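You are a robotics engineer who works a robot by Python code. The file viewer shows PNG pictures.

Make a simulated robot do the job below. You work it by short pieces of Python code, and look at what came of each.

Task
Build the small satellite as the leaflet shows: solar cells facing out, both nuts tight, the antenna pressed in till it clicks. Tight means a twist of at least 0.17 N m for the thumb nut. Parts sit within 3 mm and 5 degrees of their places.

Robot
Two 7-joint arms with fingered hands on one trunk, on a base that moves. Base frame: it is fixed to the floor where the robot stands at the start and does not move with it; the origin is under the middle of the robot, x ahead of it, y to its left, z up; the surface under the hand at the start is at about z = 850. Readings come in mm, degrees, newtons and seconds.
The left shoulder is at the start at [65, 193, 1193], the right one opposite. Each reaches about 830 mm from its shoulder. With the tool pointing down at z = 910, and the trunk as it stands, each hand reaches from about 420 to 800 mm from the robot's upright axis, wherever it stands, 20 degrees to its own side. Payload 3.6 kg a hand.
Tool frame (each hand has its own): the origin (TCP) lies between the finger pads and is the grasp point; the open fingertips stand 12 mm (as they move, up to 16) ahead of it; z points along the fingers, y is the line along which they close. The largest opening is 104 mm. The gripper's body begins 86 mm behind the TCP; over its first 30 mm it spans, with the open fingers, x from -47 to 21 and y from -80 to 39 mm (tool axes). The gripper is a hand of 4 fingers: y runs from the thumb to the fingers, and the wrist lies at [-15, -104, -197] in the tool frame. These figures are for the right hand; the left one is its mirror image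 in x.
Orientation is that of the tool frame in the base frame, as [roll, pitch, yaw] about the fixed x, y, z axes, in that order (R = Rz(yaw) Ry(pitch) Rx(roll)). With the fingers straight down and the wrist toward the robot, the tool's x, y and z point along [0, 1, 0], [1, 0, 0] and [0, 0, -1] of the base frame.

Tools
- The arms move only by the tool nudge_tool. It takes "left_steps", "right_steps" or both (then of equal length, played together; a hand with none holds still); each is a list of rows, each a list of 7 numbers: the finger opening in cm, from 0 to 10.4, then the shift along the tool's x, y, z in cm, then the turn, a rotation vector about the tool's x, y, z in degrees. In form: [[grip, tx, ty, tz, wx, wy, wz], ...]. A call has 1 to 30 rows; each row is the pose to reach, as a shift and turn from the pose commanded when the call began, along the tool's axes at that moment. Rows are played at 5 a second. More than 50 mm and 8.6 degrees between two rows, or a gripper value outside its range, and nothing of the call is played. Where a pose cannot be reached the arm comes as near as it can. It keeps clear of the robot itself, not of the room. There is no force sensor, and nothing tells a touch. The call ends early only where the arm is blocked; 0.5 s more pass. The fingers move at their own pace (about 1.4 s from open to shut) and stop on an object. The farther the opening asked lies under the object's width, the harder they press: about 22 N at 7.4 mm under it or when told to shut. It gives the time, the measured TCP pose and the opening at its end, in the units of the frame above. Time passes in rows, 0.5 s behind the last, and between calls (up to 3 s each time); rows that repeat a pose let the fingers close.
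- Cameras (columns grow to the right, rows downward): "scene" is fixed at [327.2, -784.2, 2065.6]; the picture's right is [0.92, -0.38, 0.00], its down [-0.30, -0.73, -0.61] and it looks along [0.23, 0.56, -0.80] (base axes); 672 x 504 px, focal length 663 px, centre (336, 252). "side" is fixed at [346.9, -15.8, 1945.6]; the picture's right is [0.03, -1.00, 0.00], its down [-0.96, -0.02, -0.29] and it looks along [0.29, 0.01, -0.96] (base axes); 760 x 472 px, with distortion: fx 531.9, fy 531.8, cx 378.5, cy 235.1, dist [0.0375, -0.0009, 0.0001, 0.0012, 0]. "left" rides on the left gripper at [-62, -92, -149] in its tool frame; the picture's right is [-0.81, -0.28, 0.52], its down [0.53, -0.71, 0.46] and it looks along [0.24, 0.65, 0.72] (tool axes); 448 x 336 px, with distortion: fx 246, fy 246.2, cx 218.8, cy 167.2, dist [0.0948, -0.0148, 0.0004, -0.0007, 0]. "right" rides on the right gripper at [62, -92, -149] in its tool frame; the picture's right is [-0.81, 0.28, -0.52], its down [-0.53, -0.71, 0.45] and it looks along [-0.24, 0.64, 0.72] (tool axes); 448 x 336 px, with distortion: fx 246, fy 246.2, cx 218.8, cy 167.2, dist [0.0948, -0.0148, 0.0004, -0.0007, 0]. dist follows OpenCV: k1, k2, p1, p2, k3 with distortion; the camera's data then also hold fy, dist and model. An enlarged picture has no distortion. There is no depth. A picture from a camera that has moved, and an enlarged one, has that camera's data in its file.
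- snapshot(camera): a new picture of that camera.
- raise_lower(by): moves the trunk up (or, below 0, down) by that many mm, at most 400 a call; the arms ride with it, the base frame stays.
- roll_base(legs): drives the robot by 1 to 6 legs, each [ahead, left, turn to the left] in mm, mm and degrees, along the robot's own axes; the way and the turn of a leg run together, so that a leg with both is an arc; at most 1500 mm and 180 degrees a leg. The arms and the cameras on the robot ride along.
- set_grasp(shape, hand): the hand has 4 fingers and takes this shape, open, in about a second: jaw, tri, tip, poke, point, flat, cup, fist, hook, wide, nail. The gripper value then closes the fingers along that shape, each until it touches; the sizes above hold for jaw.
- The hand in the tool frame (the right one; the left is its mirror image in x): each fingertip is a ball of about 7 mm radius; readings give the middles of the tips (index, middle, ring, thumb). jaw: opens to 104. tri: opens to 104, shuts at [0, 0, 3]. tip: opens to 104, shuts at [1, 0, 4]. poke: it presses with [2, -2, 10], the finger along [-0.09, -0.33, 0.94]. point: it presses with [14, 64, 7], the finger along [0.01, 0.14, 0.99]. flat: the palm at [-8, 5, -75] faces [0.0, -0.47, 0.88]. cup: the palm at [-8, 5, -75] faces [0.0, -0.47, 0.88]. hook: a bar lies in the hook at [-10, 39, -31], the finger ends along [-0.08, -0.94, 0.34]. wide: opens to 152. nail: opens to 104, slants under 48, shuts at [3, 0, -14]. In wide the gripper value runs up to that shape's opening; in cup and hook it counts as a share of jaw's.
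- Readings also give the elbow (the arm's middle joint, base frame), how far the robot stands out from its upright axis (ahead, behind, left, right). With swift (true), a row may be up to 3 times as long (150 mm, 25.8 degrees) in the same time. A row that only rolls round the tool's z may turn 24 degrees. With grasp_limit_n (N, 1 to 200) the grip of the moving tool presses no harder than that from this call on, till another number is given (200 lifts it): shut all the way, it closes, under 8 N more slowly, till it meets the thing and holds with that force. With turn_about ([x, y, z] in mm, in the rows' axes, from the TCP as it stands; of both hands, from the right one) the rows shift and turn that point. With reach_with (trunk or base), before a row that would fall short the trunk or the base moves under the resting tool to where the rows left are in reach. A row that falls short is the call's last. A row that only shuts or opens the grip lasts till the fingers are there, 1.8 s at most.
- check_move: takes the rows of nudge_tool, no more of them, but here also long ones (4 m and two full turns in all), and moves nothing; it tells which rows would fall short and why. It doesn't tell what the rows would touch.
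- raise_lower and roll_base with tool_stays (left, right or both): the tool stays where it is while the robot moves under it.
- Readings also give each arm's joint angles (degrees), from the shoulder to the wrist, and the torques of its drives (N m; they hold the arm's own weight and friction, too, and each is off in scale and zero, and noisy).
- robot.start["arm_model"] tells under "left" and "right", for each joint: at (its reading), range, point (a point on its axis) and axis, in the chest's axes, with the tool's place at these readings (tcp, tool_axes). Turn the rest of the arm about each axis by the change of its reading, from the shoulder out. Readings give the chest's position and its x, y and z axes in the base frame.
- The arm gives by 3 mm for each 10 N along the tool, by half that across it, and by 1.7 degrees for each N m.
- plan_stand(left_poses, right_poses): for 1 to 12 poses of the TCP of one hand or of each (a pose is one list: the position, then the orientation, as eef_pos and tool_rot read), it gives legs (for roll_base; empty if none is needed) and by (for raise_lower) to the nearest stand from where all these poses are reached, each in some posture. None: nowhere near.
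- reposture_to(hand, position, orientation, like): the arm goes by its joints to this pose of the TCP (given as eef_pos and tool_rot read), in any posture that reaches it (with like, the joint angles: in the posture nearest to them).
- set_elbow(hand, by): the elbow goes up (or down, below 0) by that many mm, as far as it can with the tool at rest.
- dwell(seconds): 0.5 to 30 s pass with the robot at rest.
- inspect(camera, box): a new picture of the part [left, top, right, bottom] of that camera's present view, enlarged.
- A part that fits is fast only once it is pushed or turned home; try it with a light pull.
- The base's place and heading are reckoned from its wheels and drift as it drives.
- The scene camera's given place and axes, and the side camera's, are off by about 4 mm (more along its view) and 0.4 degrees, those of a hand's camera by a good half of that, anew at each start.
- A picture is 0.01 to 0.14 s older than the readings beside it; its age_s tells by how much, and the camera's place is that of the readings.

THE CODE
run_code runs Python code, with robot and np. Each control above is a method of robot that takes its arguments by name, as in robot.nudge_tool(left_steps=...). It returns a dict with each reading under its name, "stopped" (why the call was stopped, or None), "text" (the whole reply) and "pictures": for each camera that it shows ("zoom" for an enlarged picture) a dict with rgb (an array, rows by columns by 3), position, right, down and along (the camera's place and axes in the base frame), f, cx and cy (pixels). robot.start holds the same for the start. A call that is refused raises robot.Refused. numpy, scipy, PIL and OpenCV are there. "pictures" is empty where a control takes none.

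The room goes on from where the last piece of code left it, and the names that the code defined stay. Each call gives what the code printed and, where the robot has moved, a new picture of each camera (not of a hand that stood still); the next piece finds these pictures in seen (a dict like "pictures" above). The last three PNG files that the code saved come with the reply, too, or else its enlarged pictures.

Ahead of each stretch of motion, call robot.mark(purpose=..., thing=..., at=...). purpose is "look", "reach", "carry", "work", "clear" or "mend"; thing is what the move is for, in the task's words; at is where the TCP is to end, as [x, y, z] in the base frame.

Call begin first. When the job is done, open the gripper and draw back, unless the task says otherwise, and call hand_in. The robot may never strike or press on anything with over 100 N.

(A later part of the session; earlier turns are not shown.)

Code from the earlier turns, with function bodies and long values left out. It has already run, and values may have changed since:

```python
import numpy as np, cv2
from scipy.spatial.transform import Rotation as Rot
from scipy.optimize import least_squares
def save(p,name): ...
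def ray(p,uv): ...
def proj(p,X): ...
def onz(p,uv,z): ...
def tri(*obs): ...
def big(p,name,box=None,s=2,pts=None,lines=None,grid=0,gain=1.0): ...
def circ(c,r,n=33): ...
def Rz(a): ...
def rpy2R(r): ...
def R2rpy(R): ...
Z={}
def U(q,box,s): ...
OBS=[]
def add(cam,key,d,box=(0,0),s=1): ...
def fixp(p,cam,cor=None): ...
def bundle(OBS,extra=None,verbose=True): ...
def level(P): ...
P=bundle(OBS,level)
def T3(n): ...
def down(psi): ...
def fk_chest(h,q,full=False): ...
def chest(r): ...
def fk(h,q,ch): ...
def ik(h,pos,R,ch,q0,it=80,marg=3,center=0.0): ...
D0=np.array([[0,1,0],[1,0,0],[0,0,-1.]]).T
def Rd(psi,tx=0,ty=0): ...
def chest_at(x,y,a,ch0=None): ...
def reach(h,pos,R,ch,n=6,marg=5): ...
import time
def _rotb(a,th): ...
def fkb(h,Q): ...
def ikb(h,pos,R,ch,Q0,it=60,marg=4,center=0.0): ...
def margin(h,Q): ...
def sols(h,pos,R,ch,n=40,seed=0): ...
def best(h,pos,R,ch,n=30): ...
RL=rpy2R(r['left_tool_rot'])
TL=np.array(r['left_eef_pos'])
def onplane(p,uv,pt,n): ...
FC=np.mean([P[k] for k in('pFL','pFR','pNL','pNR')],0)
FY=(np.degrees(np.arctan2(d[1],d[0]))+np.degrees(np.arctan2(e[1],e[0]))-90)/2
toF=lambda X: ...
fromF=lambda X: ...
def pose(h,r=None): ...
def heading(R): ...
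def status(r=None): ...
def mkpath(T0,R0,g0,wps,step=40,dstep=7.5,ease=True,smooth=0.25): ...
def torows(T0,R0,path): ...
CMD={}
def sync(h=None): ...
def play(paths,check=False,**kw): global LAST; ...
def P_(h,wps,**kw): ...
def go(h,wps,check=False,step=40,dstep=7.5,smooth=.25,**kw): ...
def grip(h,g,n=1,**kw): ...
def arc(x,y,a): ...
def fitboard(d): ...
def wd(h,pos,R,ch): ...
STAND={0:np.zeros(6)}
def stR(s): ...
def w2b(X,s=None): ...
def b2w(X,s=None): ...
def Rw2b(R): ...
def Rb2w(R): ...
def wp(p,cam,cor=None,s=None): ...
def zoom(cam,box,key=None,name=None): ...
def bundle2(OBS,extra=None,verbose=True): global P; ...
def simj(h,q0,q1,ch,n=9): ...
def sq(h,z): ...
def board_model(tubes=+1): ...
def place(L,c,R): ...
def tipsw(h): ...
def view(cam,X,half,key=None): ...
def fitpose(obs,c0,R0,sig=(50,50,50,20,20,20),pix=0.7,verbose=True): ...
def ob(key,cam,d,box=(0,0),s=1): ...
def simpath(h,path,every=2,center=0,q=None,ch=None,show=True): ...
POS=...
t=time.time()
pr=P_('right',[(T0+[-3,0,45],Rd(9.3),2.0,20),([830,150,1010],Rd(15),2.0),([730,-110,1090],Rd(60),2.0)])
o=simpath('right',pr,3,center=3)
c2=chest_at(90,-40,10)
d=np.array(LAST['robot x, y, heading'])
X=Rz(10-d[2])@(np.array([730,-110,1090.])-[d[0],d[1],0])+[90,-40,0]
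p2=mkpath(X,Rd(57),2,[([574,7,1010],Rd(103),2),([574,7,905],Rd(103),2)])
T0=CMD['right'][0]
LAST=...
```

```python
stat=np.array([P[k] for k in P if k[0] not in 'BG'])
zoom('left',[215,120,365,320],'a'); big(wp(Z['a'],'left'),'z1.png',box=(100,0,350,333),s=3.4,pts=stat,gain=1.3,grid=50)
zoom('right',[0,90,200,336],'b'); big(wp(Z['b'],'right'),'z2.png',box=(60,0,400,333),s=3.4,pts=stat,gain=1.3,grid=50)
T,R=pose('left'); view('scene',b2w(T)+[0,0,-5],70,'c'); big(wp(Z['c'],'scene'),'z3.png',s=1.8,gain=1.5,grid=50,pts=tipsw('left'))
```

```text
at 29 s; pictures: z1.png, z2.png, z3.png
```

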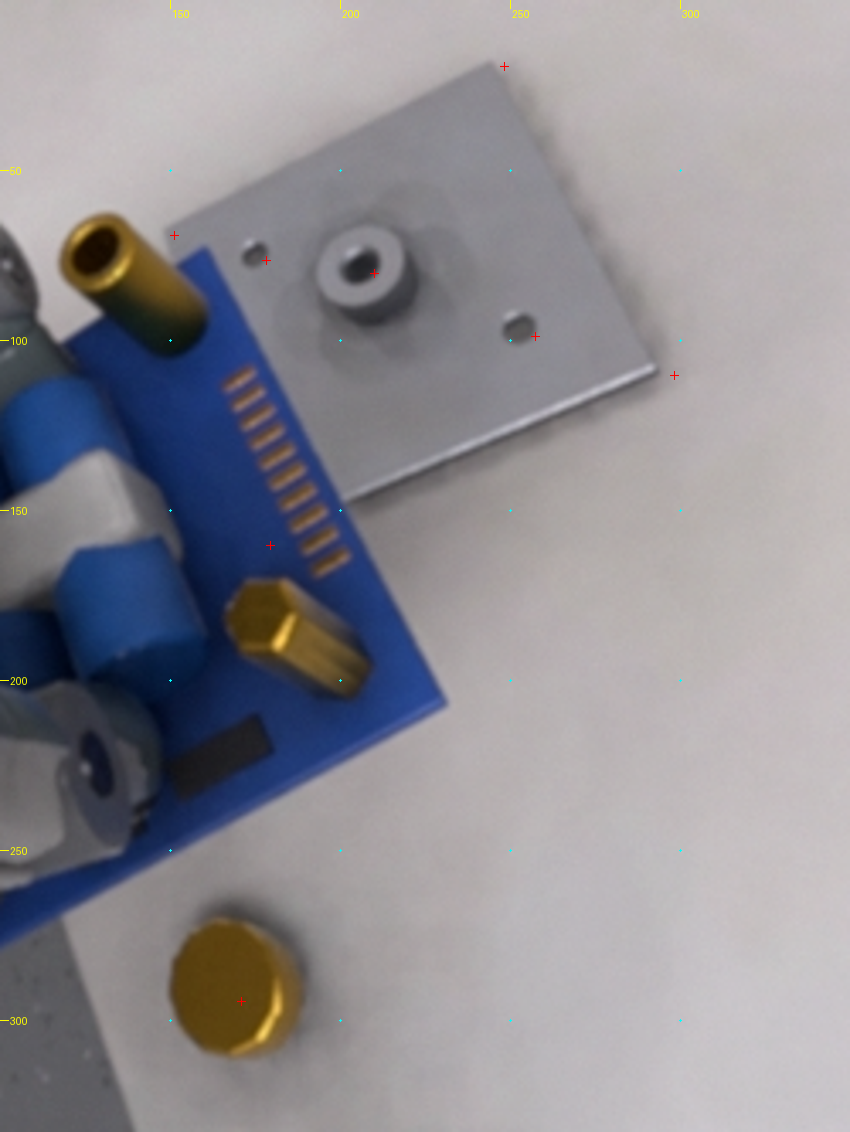

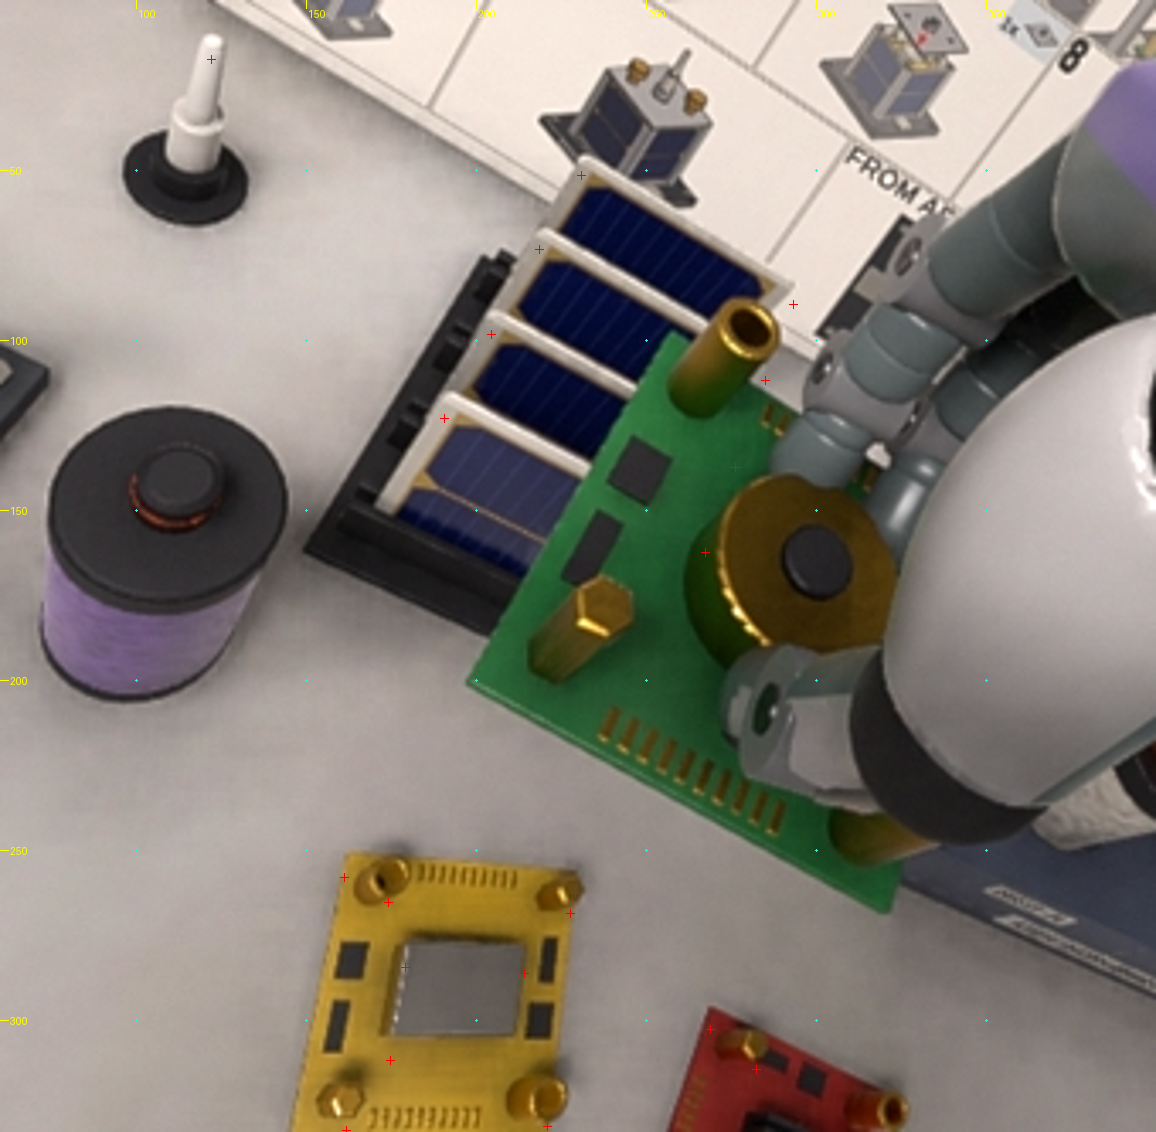

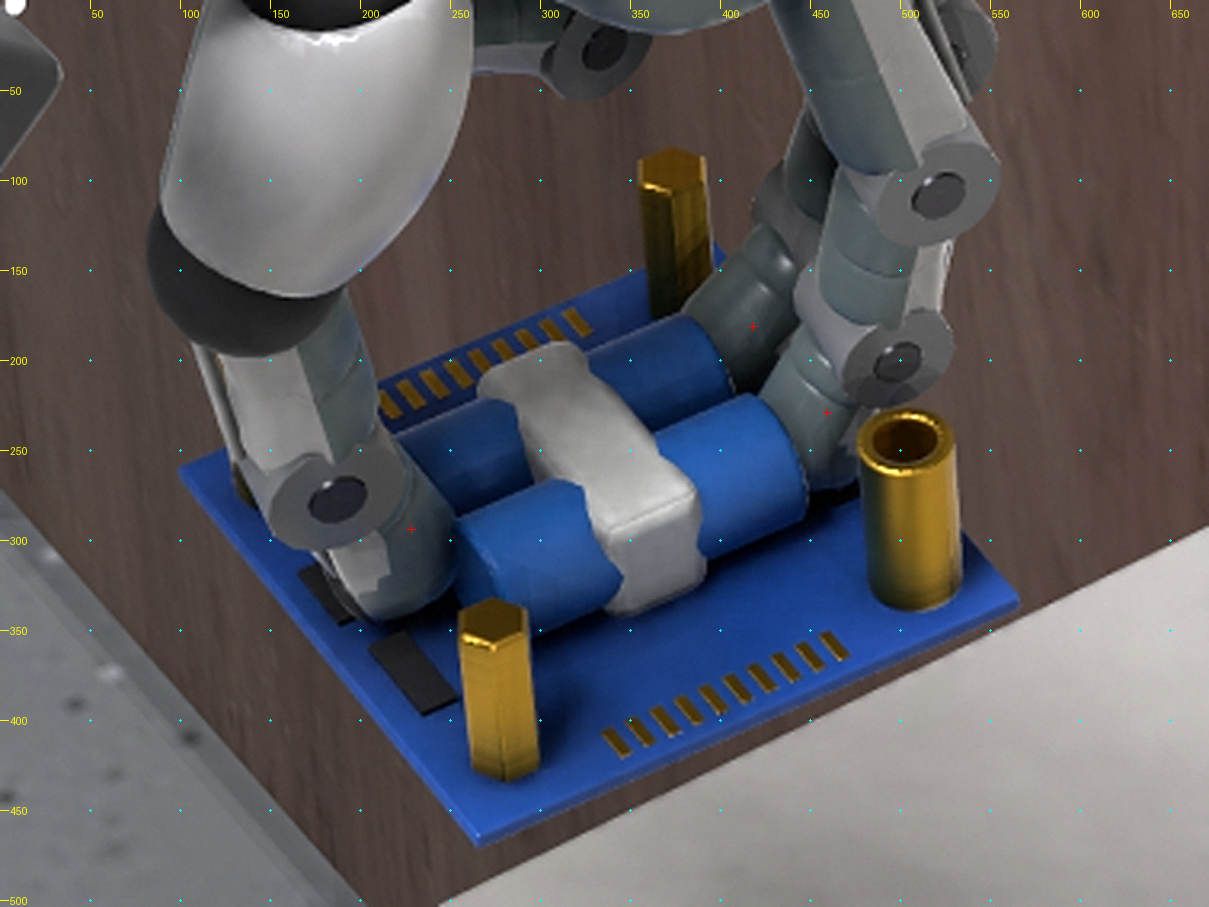

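```python
add('left','a',{'LcFL':(164,229),'LcFR':(491,62),'LcNR':(657,367),'Lh1':(254,252),'Lh2':(518,327),'Lb':(361,266),'N1':(226,987),'hBt1':(97,251),'hBh2':(260,614),'hBcFR':(207,246),'hBcNR':(446,703)},(100,0),3.4)
add('right','b',{'ant':(213,42),'P4L':(585,158),'P3L':(546,231),'P2L':(499,312),'P1L':(451,395),'P4R':(791,288),'YcFL':(346,854),'Yt1':(388,877),'Yt2':(546,1098),'Yh1':(569,888),'Yh2':(346,1101),'RcFL':(710,1008),'Rh1':(755,1045),'Rt1':(891,1111),'Yb1':(404,941),'Yb4':(524,944),'Yb2':(393,1035)},(60,0),3.4)
add('scene','c',{'hBt1':(905,441),'hBh2':(494,620),'hBcFR':(1020,600),'hBcNR':(479,841)},(0,0),1.8)
bundle2(OBS,level)
def frame_upd():
    global FC,FY
    FC=np.mean([P[k] for k in('pFL','pFR','pNL','pNR')],0); FC[2]-=965.4
    d=(P['pFL']+P['pFR']-P['pNL']-P['pNR']); e=(P['pFL']-P['pFR']+P['pNL']-P['pNR'])
    FY=(np.degrees(np.arctan2(d[1],d[0]))+np.degrees(np.arctan2(e[1],e[0]))-90)/2; print('frame',FC,FY)
frame_upd()
def wpose(h):
    T,R=pose(h); return b2w(T),Rb2w(R)
def inhand(h,c,R):
    T,Rt=wpose(h); return Rt.T@(c-T),Rt.T@R
oL=ob('a','left',[((27,-27,25),(97,251)),((-27,-27,25),(260,614)),((36,-36,2),(207,246)),((-36,-36,2),(446,703))],(100,0),3.4)
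oS=ob('c','scene',[((27,-27,25),(905,441)),((-27,-27,25),(494,620)),((27,27,25),(672,168)),((36,-36,2),(1020,600)),((-36,-36,2),(479,841)),((-36,36,2),(179,469))],s=1.8)
T,R=wpose('left')
for o in (oL,oS,oL+oS):
    c,Rb=fitpose(o,T+[0,0,-15],Rz(heading(R)),sig=(10,10,3,3,3,5)); hb=inhand('left',c,Rb); print('in hand',hb[0],R2rpy(D0@hb[1]))
```

```text
cost 74.34183285967794 526
{'side': array([-0.01, -0.39, -0.64, -0.09,  0.08,  0.12]), 'scene': array([-4.09, -1.22,  2.87,  0.21, -0.  , -0.11]), 'left': array([-0.55, -0.7 ,  2.25,  0.14,  0.32,  0.55]), 'right': array([ 1.06,  1.6 ,  0.39,  0.02, -0.02,  0.  ])}
{0: array([0., 0., 0., 0., 0., 0.]), 1: array([-4.73, -1.5 ,  0.4 ,  0.01, -0.02, -0.1 ]), 2: array([-0.04,  1.49,  0.68, -0.01, -0.02,  0.01])}
frame [574.18   5.66   0.59] 12.585515620233913
fit [ 619.58  235.65 1004.43] rpy [-0.67 -0.18  9.56] res px [0.1 0.1 0.1 0.1] sd [0.65 0.36 1.04 0.73 0.55 0.3 ]
in hand [-1.83  1.52 14.42] [-0.68  0.   -0.23]
fit [ 620.51  239.58 1000.06] rpy [-0.91  0.08  9.88] res px [0.5 0.  0.1 0.6 0.3 0.2] sd [0.43 1.45 1.48 0.17 0.17 0.12]
in hand [ 1.88  3.1  18.8 ] [-0.92  0.26  0.08]
fit [ 619.37  235.58 1004.14] rpy [-1.09  0.09  9.81] res px [0.6 0.1 0.5 0.4 1.  0.5 0.5 1.5 1.  0.8] sd [0.1  0.2  0.22 0.15 0.15 0.1 ]
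in hand [-1.87  1.31 14.7 ] [-1.1   0.27  0.02]
at 29 s; pictures: none, as the robot has not moved
```

```python
src9=r'''
def tool_for(hb,c,R):
    Rt=R@hb[1].T; return w2b(np.asarray(c)-Rt@hb[0]),Rw2b(Rt)
def part_now(h,hb):
    T,R=wpose(h); return T+R@hb[0],R@hb[1]
def frame_model():
    L=[]
    for a in(1,-1):
        for b in(1,-1):
            L.append(sq(3.25,965.4)+[46.75*a,46.75*b,0])
            L.append(np.array([[43.5*a,50*b,965.4],[38*a,50*b,965.4]])); L.append(np.array([[50*a,43.5*b,965.4],[50*a,38*b,965.4]]))
            L.append(circ([59.2*a,69.1*b,864.2],4.3,13))
        L.append(circ([27*a,-27*a,977.3],2)); L.append(circ([27*a,-27*a,865.4],3))
    return L
def FM(): return place(frame_model(),FC,Rz(FY))
'''
open('helpers9.py','w').write(src9); exec(src9)
HB=hb
Tt,Rt=tool_for(HB,FC+[0,0,988],Rz(FY)); print(Tt)
robot.mark(purpose='carry',thing='blue board',at=Tt.tolist())
wps=[(Tt+[3,25,14],Rt,3.0),(Tt,Rt,3.0,15)]
simpath('left',P_('left',wps),3)
go('left',wps); status()
c,R=part_now('left',HB); print(c,R2rpy(R))
L=FM()+place(board_model(-1),c,R)
view('left',FC+[0,0,975],95,'a'); big(wp(Z['a'],'left'),'z1.png',s=2.8,lines=L,gain=1.4,grid=50)
view('side',FC+[0,0,965],110,'b'); big(wp(Z['b'],'side'),'z2.png',box=(120,0,640,473),s=2.2,lines=L,gain=1.4,grid=50)
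view('scene',FC+[0,0,965],100,'c'); big(wp(Z['c'],'scene'),'z3.png',s=1.8,lines=L,gain=1.4,grid=50)
```

```text
[ 572.41    8.41 1003.98]
0 [ 614.  219. 1019.] h10 q [106.  49. -73. 110.  55. -82.  59.] err 0.0 elbow [ 304.  414. 1163.]
3 [ 592.  114. 1019.] h11 q [108.  35. -76. 115.  51. -94.  76.] err 0.0 elbow [ 360.  361. 1161.]
6 [ 575.   27. 1013.] h13 q [ 108.   20.  -79.  113.   49. -102.   87.] err 0.0 elbow [ 403.  292. 1158.]
8 [ 572.    8. 1004.] h13 q [ 108.   17.  -80.  112.   47. -103.   89.] err 0.0 elbow [ 409.  276. 1153.]
t 30.8 stopped None base [87.8, -40.3, 9.8] chest [135.0, -31.7, 1201.7]
left [ 573.3    8.6 1004. ] head 12.2 zaxis [  0.14   1.26 -57.29] w 35.8 q [106.9, 17.0, -79.2, 111.9, 46.7, -103.1, 87.6]
right [ 616.6 -232.6 1100.1] head 9.1 zaxis [ -0.08  -0.11 -57.3 ] w 25.3 q [103.7, 70.3, -54.5, 120.4, -109.2, 87.9, -134.0]
[575.08   5.87 988.6 ] [ 0.11 -0.11 12.21]
at 31 s; pictures: scene, left, side, z1.png, z2.png, z3.png
```

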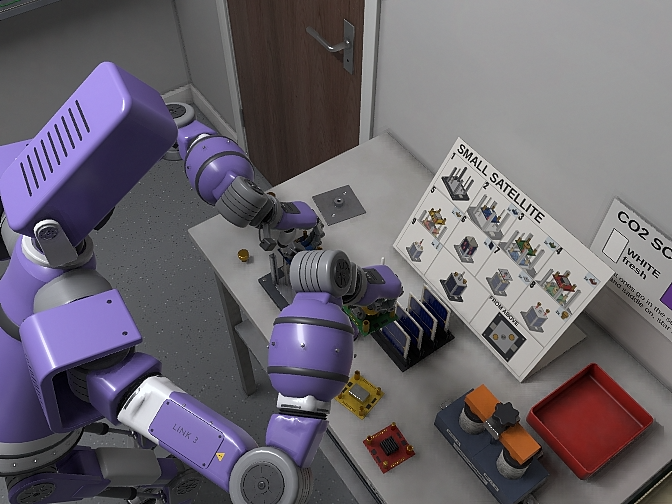

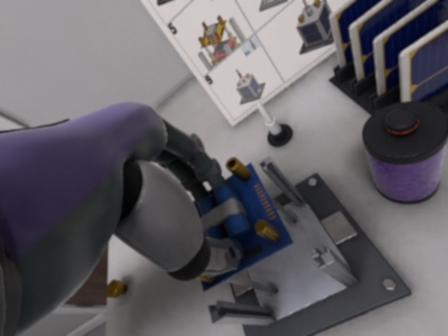

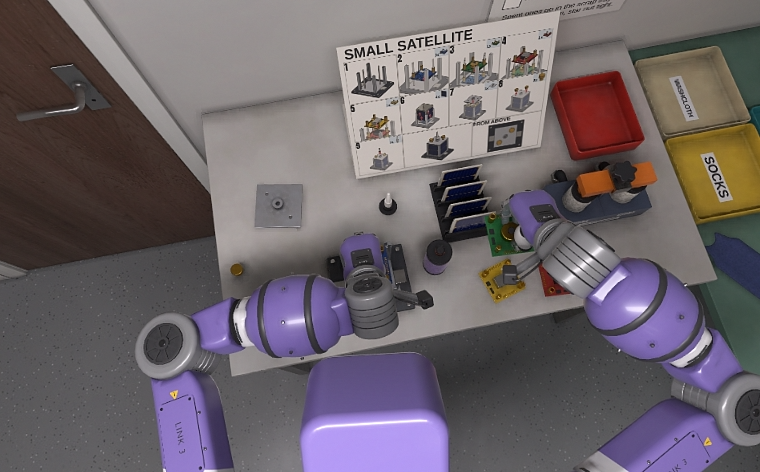

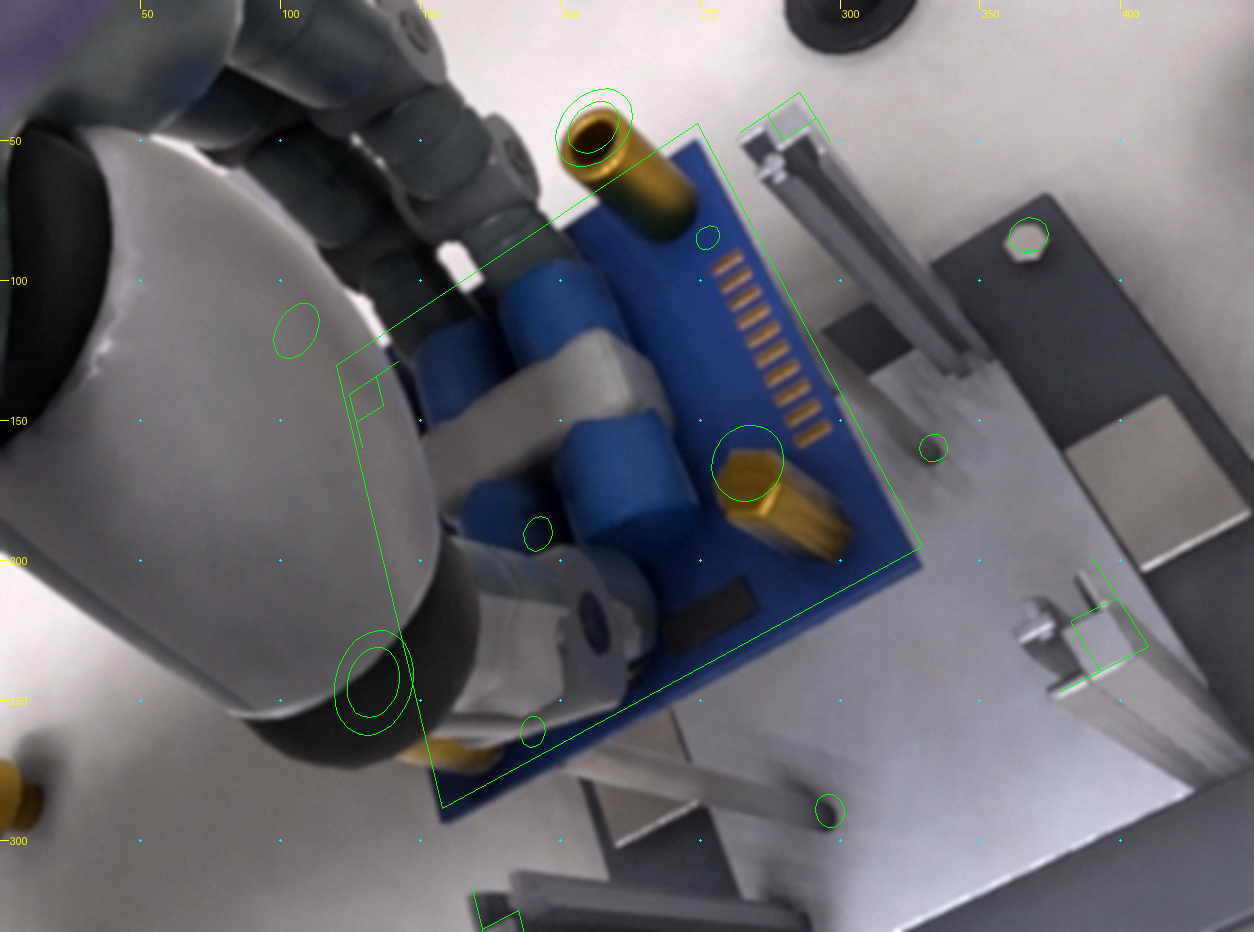

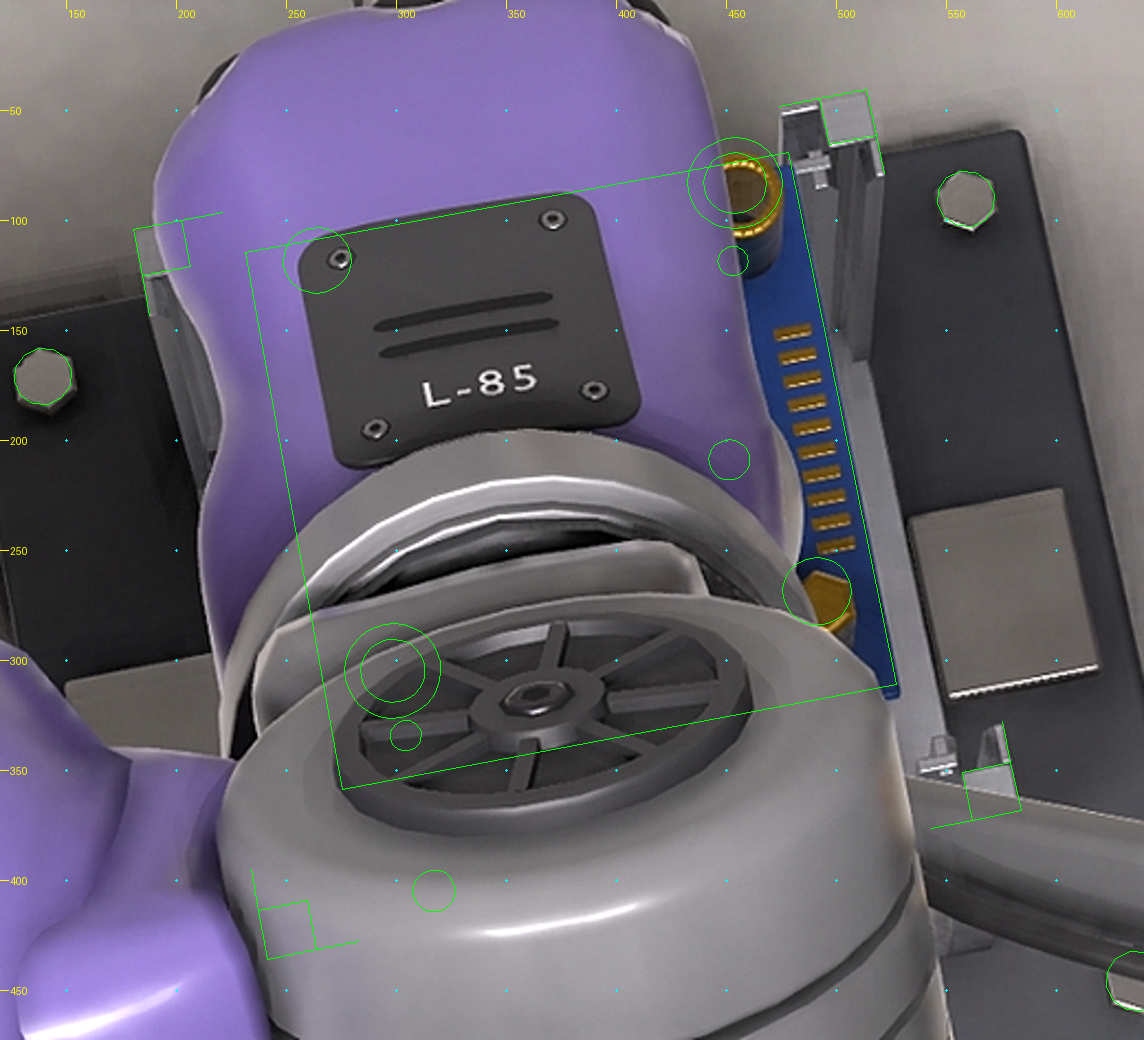

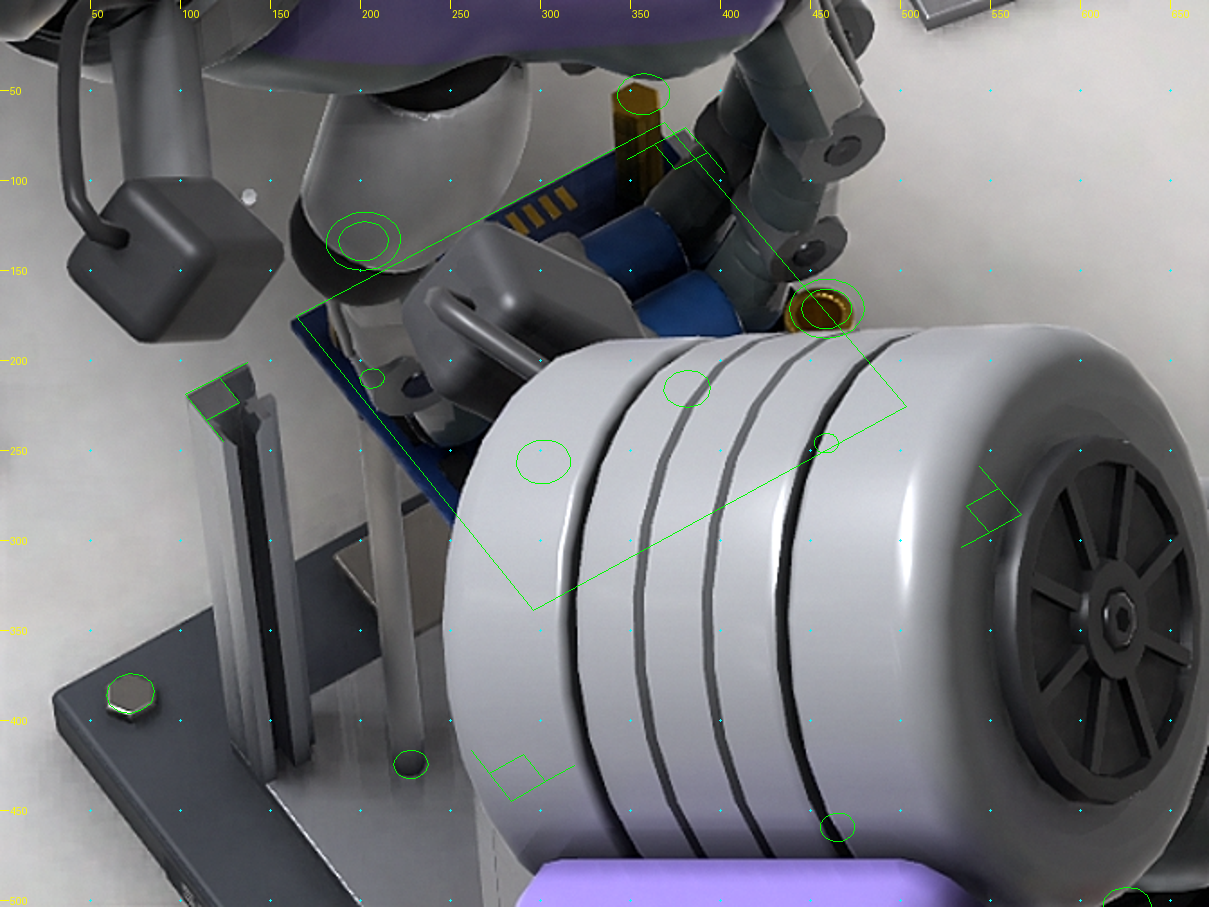

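```python
zoom('left',[215,140,415,300],'d'); big(wp(Z['d'],'left'),'z1.png',s=3,gain=1.3,grid=50)
zoom('left',[190,235,350,336],'e'); big(wp(Z['e'],'left'),'z2.png',s=3,gain=1.5,grid=50)
big(wp(Z['b'],'side'),'z3.png',box=(420,20,600,390),s=3.2,gain=1.5,grid=50)
```

```text
at 31 s; pictures: z1.png, z2.png, z3.png
```

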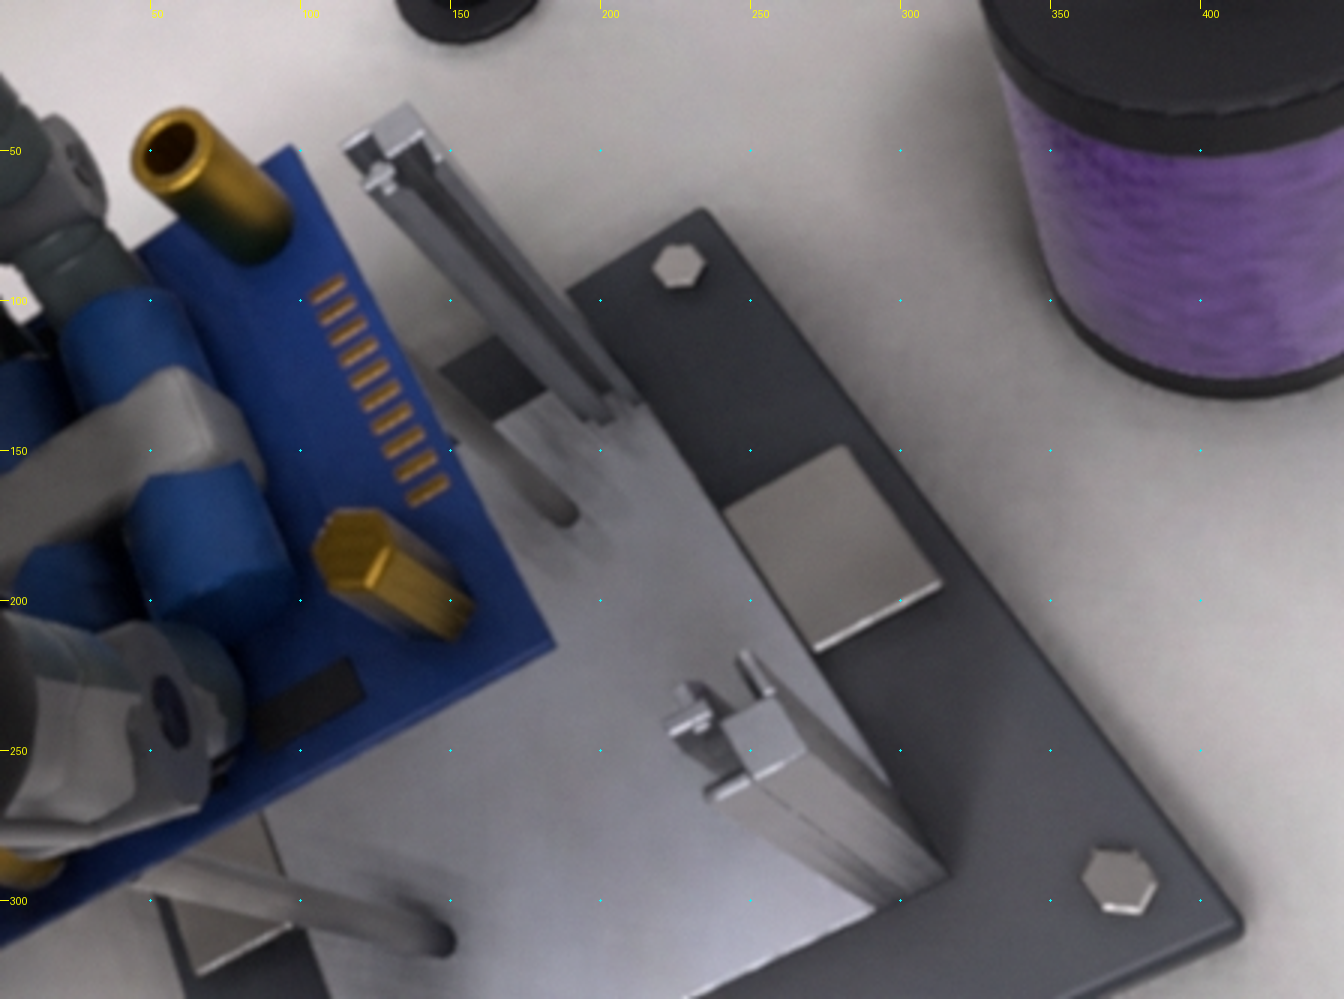

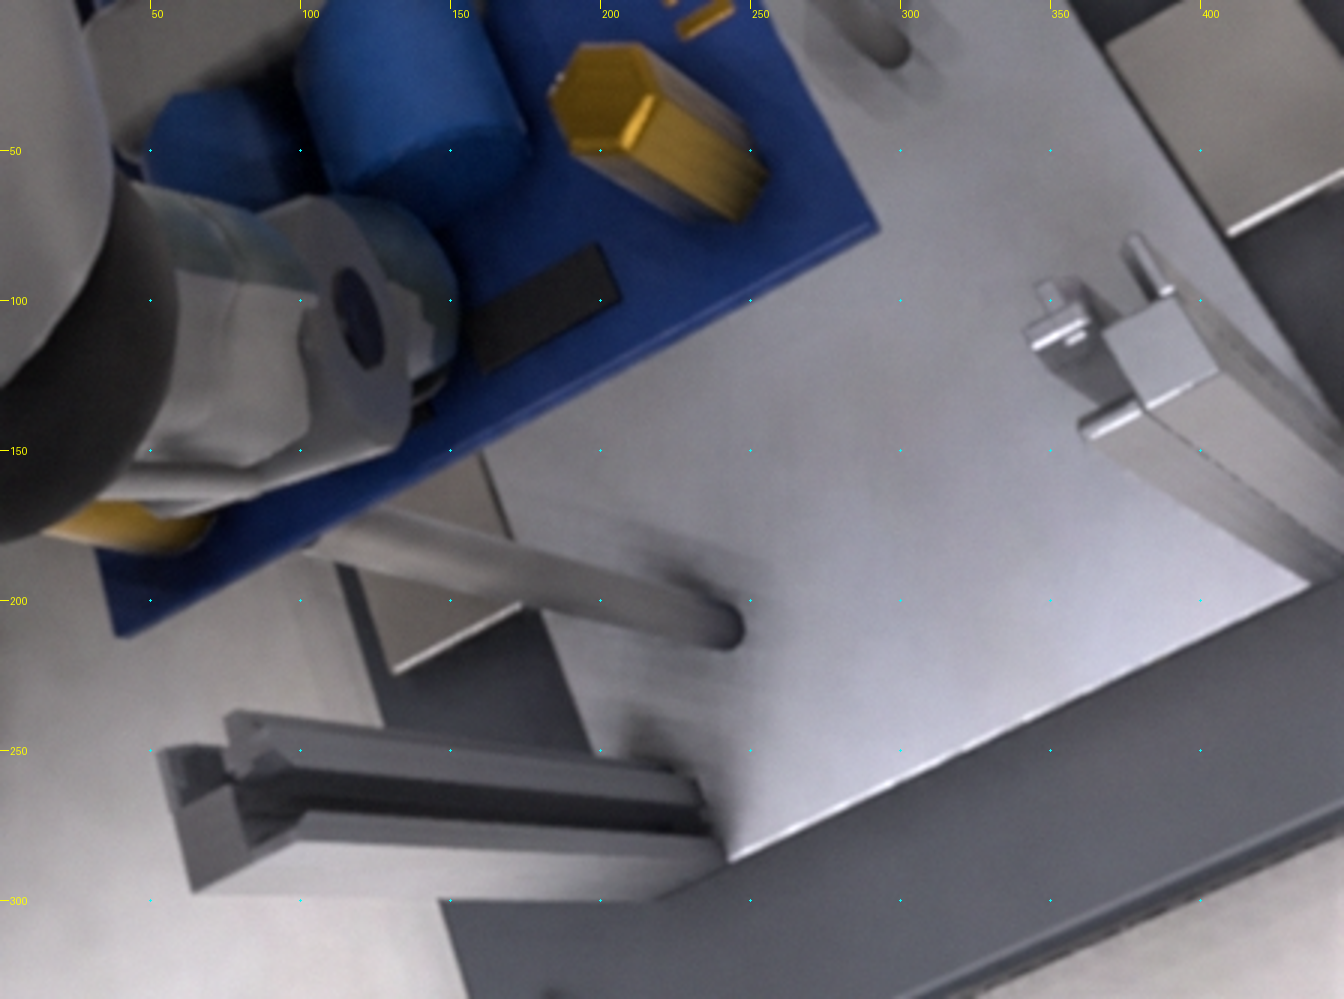

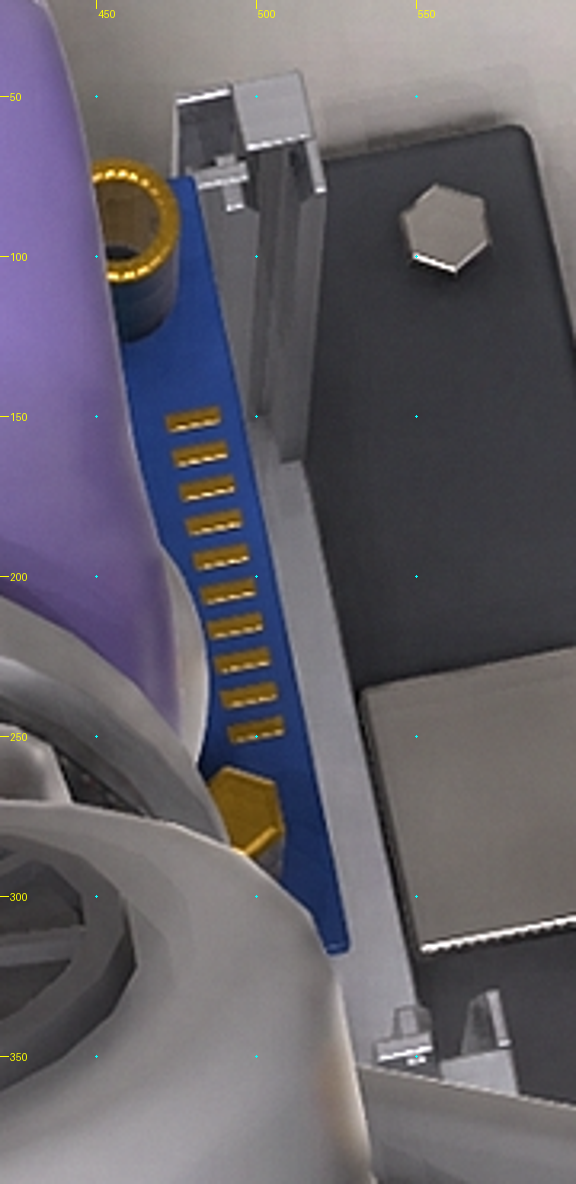

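```python
src10=r'''
FP={'pFL':(46.75,46.75,965.4),'pFR':(46.75,-46.75,965.4),'pNL':(-46.75,46.75,965.4),'pNR':(-46.75,-46.75,965.4),
    'bFL':(59.2,69.1,864.2),'bFR':(59.2,-69.1,864.2),'bNL':(-59.2,69.1,864.2),'bNR':(-59.2,-69.1,864.2),
    'rA':(27,-27,977.3),'rB':(-27,27,977.3),'rA0':(27,-27,865.4),'rB0':(-27,27,865.4)}
def relfit(views,c0,R0,sig=(3,3,2,1,1,1),pix=0.7,verbose=True):
    """views: (key,cam,box,scale,frameobs[(name|pt,uv)],partobs[(pt,uv)]). c0,R0: predicted part pose in world. returns pose in frame axes"""
    cams=sorted({v[1] for v in views}); RF=Rz(FY)
    cf=(np.asarray(c0)-FC)@RF; Rf=RF.T@R0
    base={id(Z[v[0]]):wp(Z[v[0]],v[1]) for v in views}
    def res(x,show=False):
        R=Rot.from_rotvec(np.radians(x[3:6])).as_matrix()@Rf; c=cf+x[:3]; r=[]
        for key,cam,box,s,fo,po in views:
            i=cams.index(cam); p=fixp(base[id(Z[key])],cam,x[6+6*i:12+6*i])
            X=[np.array(FP[m] if isinstance(m,str) else m,float) for m,uv in fo]+[c+R@np.asarray(m,float) for m,uv in po]
            uv=np.array([U(uv,box,s) for m,uv in fo+po]); e=proj(p,np.array(X)@RF.T+FC)-uv; r.append(e.ravel()/pix)
            if show: print(' ',key,cam,np.round(np.hypot(*e.T),1))
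        for i,cam in enumerate(cams):
            r.append(x[6+6*i:12+6*i]/(np.array([1.2,1.2,1.2,.2,.2,.2]) if cam in('left','right') else np.array([.3,.3,1,.01,.01,.05])))
        r.append(x[:6]/np.array(sig)); return np.concatenate(r)
    s=least_squares(res,np.zeros(6+6*len(cams)),loss='soft_l1',f_scale=1.5); x=s.x
    R=Rot.from_rotvec(np.radians(x[3:6])).as_matrix()@Rf; c=cf+x[:3]
    if verbose:
        res(x,True); print('part in frame',c,'rpy',R2rpy(R),'| shift vs prediction',x[:6],'sd',np.sqrt(np.diag(np.linalg.inv(s.jac.T@s.jac)))[:6])
    return c,R
def correct(h,cF,RF_,cgoal,Rgoal):
    """commanded tool pose that takes the held part from (cF,RF_) to (cgoal,Rgoal), all in frame axes"""
    A=Rw2b(Rz(FY)); T,R=CMD[h]; cb=w2b(FC+Rz(FY)@cF); gb=w2b(FC+Rz(FY)@np.asarray(cgoal,float)); dR=A@Rgoal@RF_.T@A.T
    return gb+dR@(T-cb),dR@R
'''
open('helpers10.py','w').write(src10); exec(src10)
t1=(27,-27,25);h2=(-27,-27,25);h1=(27,27,25);cFR=(36,-36,2);cNR=(-36,-36,2);cNL=(-36,36,2)
V=[('d','left',(0,0),3,[('pFR',(400,131)),('pNR',(764,737)),('bFR',(679,265)),('bNR',(1120,881)),('rA0',(564,512)),('rB0',(440,939))],[(t1,(170,152)),(h2,(352,548)),(cFR,(291,144)),(cNR,(555,644))]),
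('e','left',(0,0),3,[((-50,50,965.4),(193,891)),('pNR',(1160,351))],[(cNL,(117,636)),(cNR,(877,227)),(h2,(602,97))]),
('b','side',(420,20),3.2,[('pFR',(272,111)),('bFR',(446,226))],[(t1,(118,220)),(cFR,(192,176)),(cNR,(349,947)),(h2,(241,810))]),
('c','scene',(0,0),1.8,[('pNL',(214,398)),('bNL',(130,694))],[(cNL,(291,322)),(h1,(636,99)),(t1,(819,314))])]
c,R=part_now('left',HB)
relfit(V[:2],c,R); relfit(V[2:],c,R); cF,RF=relfit(V,c,R)
```

```text
d left [1.  0.3 0.4 1.3 1.  0.8 0.5 0.2 0.2 0.2]
  e left [0.3 0.4 0.1 0.1 0.1]
part in frame [ -0.11   0.05 987.63] rpy [ 0.42 -0.5  -0.23] | shift vs prediction [-1.04  0.05 -0.39  0.31 -0.39  0.15] sd [0.24 0.24 0.51 0.27 0.27 0.16]
  b side [1.1 0.4 0.4 0.7 1.1 1.2]
  c scene [0.7 0.4 0.7 0.3 0.9]
part in frame [ -0.6   -0.33 988.15] rpy [ 0.51 -0.24 -0.17] | shift vs prediction [-1.52 -0.34  0.13  0.4  -0.13  0.21] sd [0.23 0.19 0.41 0.32 0.39 0.17]
  d left [1.1 0.3 0.3 1.2 1.  0.9 0.7 0.2 0.3 0.2]
  e left [0.2 0.1 0.5 0.3 0.1]
  b side [1.1 0.5 0.5 0.9 0.6 1.6]
  c scene [0.9 0.2 0.4 0.4 0.7]
part in frame [ -0.37  -0.19 987.97] rpy [ 0.43 -0.41 -0.25] | shift vs prediction [-1.3  -0.2  -0.04  0.32 -0.3   0.13] sd [0.16 0.14 0.32 0.21 0.23 0.11]
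at 31 s; pictures: none, as the robot has not moved
```

```python
p=Z['hl2']; 
for z in(-60,-70,-80): print((onz(p,U((641,575),(150,0),2.2),1188-z)-TL)@RL)
p=Z['hl']
for uv in [(463,500),(622,470)]: print((onplane(p,np.array(uv)/1.8,TL+RL@[2,0,0],RL[:,0])-TL)@RL)
T1,R1=correct('left',cF,RF,[0,0,981],np.eye(3)); T2,_=correct('left',cF,RF,[0,0,958],np.eye(3))
robot.mark(purpose='carry',thing='blue board',at=(T2-[0,0,80]).tolist())
play({'left':[(T1+[0,0,2],R1,3.0),(T1-[0,0,1],R1,3.0)]+[(T1+(T2-T1)*f,R1,3.0) for f in (.18,.33,.5,.75,1)]}); status(); print(CMD['left'][0]-pose('left')[0])
c,R=part_now('left',HB); L=FM()+place(board_model(-1),FC+[0,0,958],Rz(FY))
view('left',FC+[0,0,965],85,'a'); big(wp(Z['a'],'left'),'z1.png',s=2.8,gain=1.4,grid=50)
view('scene',FC+[0,0,965],100,'c'); big(wp(Z['c'],'scene'),'z3.png',s=1.8,lines=L,gain=1.4,grid=50)
```

```text
[-17.09 -30.69 -60.1 ]
[-20.3  -31.74 -70.1 ]
[-23.51 -32.79 -80.1 ]
[  2.   -49.   -70.39]
[  2.   -15.94 -67.85]
t 32.7 stopped None base [87.8, -40.3, 9.8] chest [135.6, -31.1, 1200.6]
left [574.3   8.5 973.6] head 12.8 zaxis [ -0.08   0.8  -57.29] w 35.8 q [104.7, 17.6, -82.1, 111.6, 43.9, -100.4, 89.2]
right [ 616.6 -232.6 1100.2] head 9.1 zaxis [ -0.08  -0.11 -57.3 ] w 25.3 q [103.9, 70.3, -54.4, 120.4, -109.1, 88.1, -134.1]
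[-1.49  0.3   0.4 ]
at 33 s; pictures: scene, left, side, z1.png, z3.png
```

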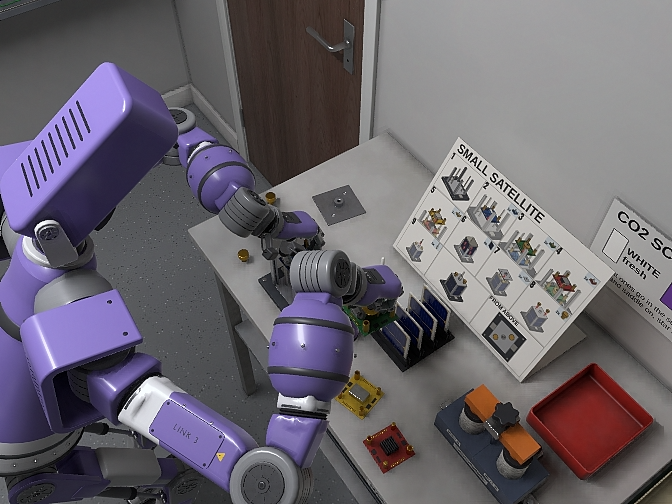

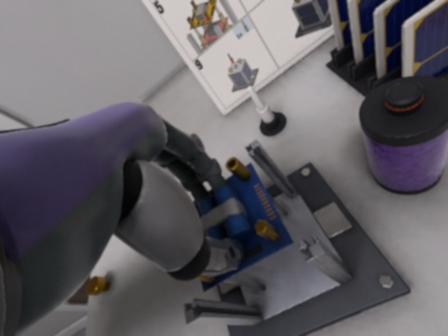

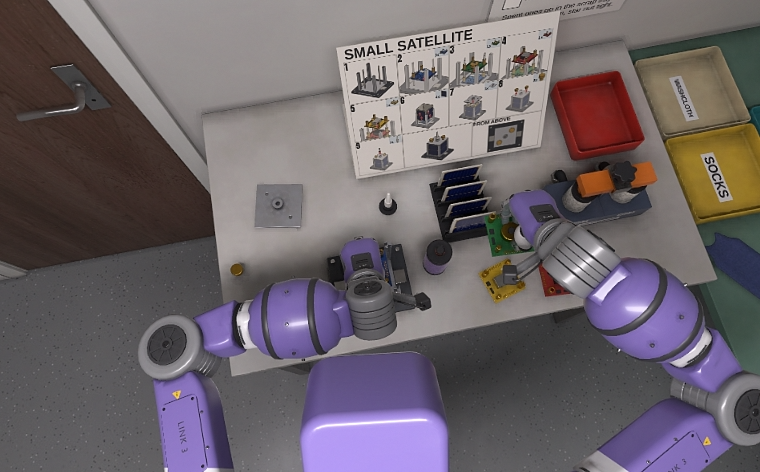

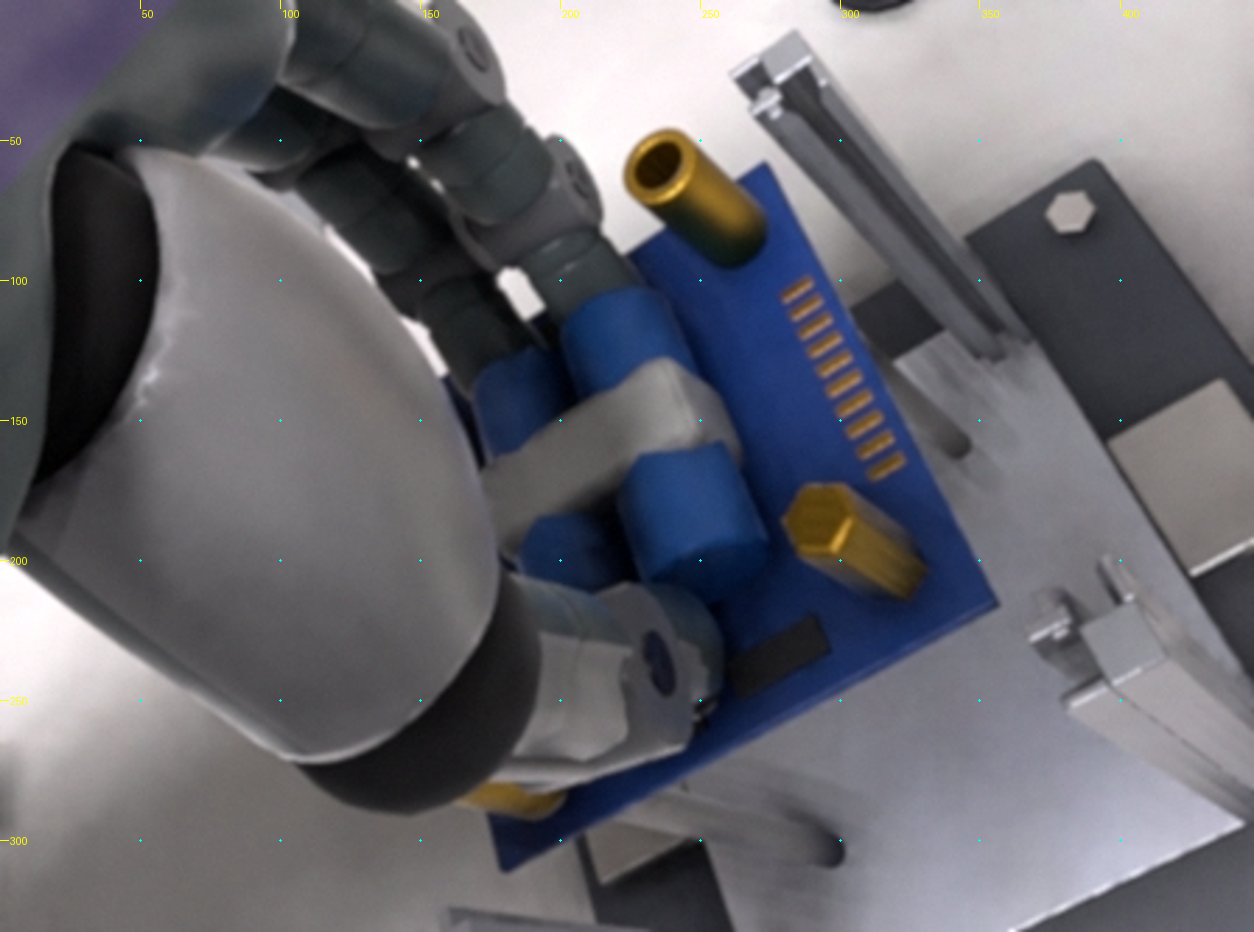

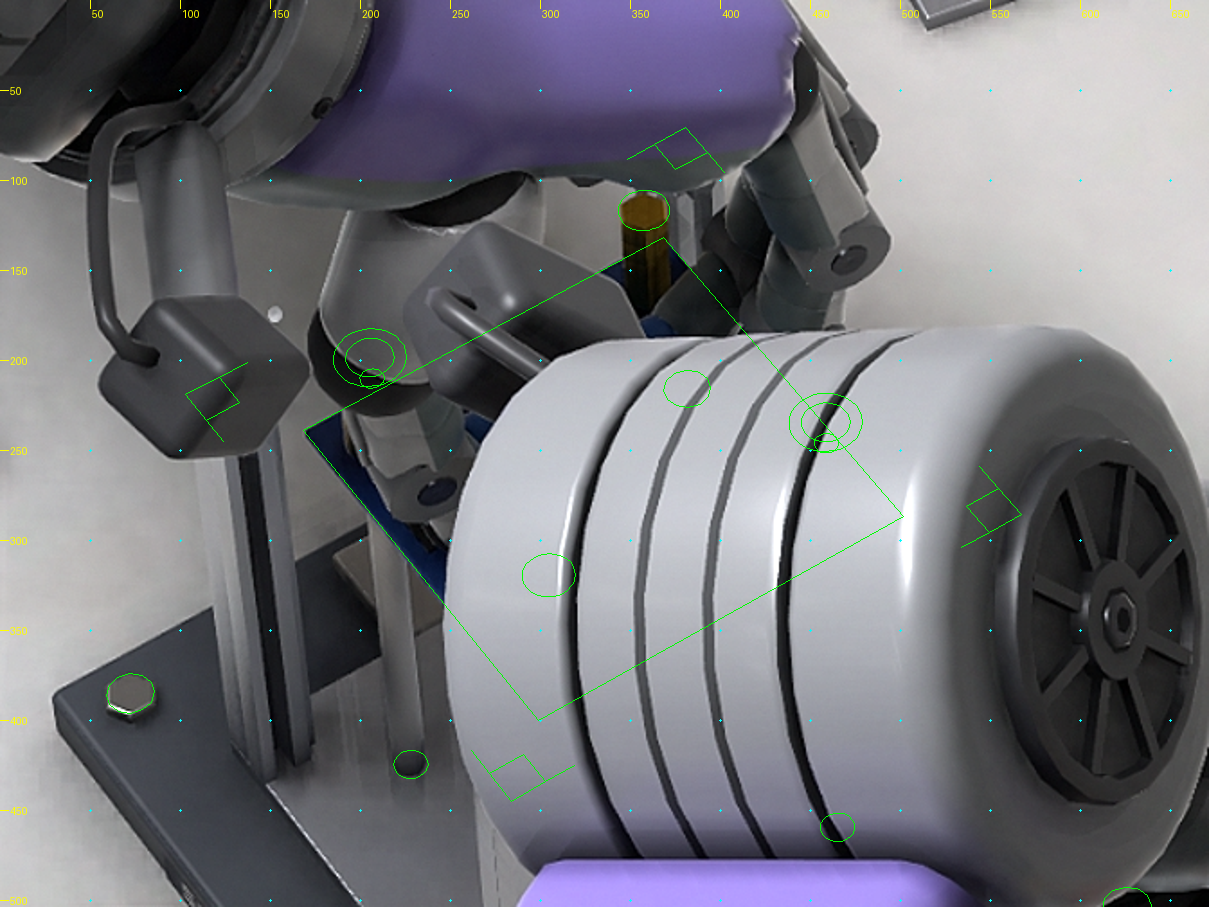

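```python
T,R=CMD['left']
go('left',[(T-[0,0,60],R,3.0,16),(T-[0,0,79],R,3.0,8)]); status(); print(CMD['left'][0]-pose('left')[0],LAST['left_fingertips'])
L=FM()+place(board_model(-1),FC+[0,0,879],Rz(FY))
view('left',FC+[0,0,900],95,'a'); big(wp(Z['a'],'left'),'z1.png',s=2.8,gain=1.6,grid=50,lines=L)
view('scene',FC+[0,0,930],100,'c'); big(wp(Z['c'],'scene'),'z3.png',s=1.8,lines=L,gain=1.6,grid=50)
```

```text
t 34.5 stopped None base [87.8, -40.3, 9.8] chest [133.7, -31.4, 1202.8]
left [573.6   8.7 894.3] head 12.8 zaxis [ -0.08   0.8  -57.29] w 35.8 q [97.0, 17.8, -88.8, 108.3, 34.4, -93.5, 91.3]
right [ 616.6 -232.6 1100.2] head 9.1 zaxis [ -0.08  -0.11 -57.3 ] w 25.3 q [103.6, 70.3, -54.6, 120.4, -109.3, 87.8, -134.0]
[-0.79  0.1   0.7 ] [[-8.6, 25.2, 3.6], [8.7, 25.3, 4.1], [25.4, -4.8, -66.1], [0.1, -25.1, 3.2]]
at 35 s; pictures: scene, left, side, z1.png, z3.png
```

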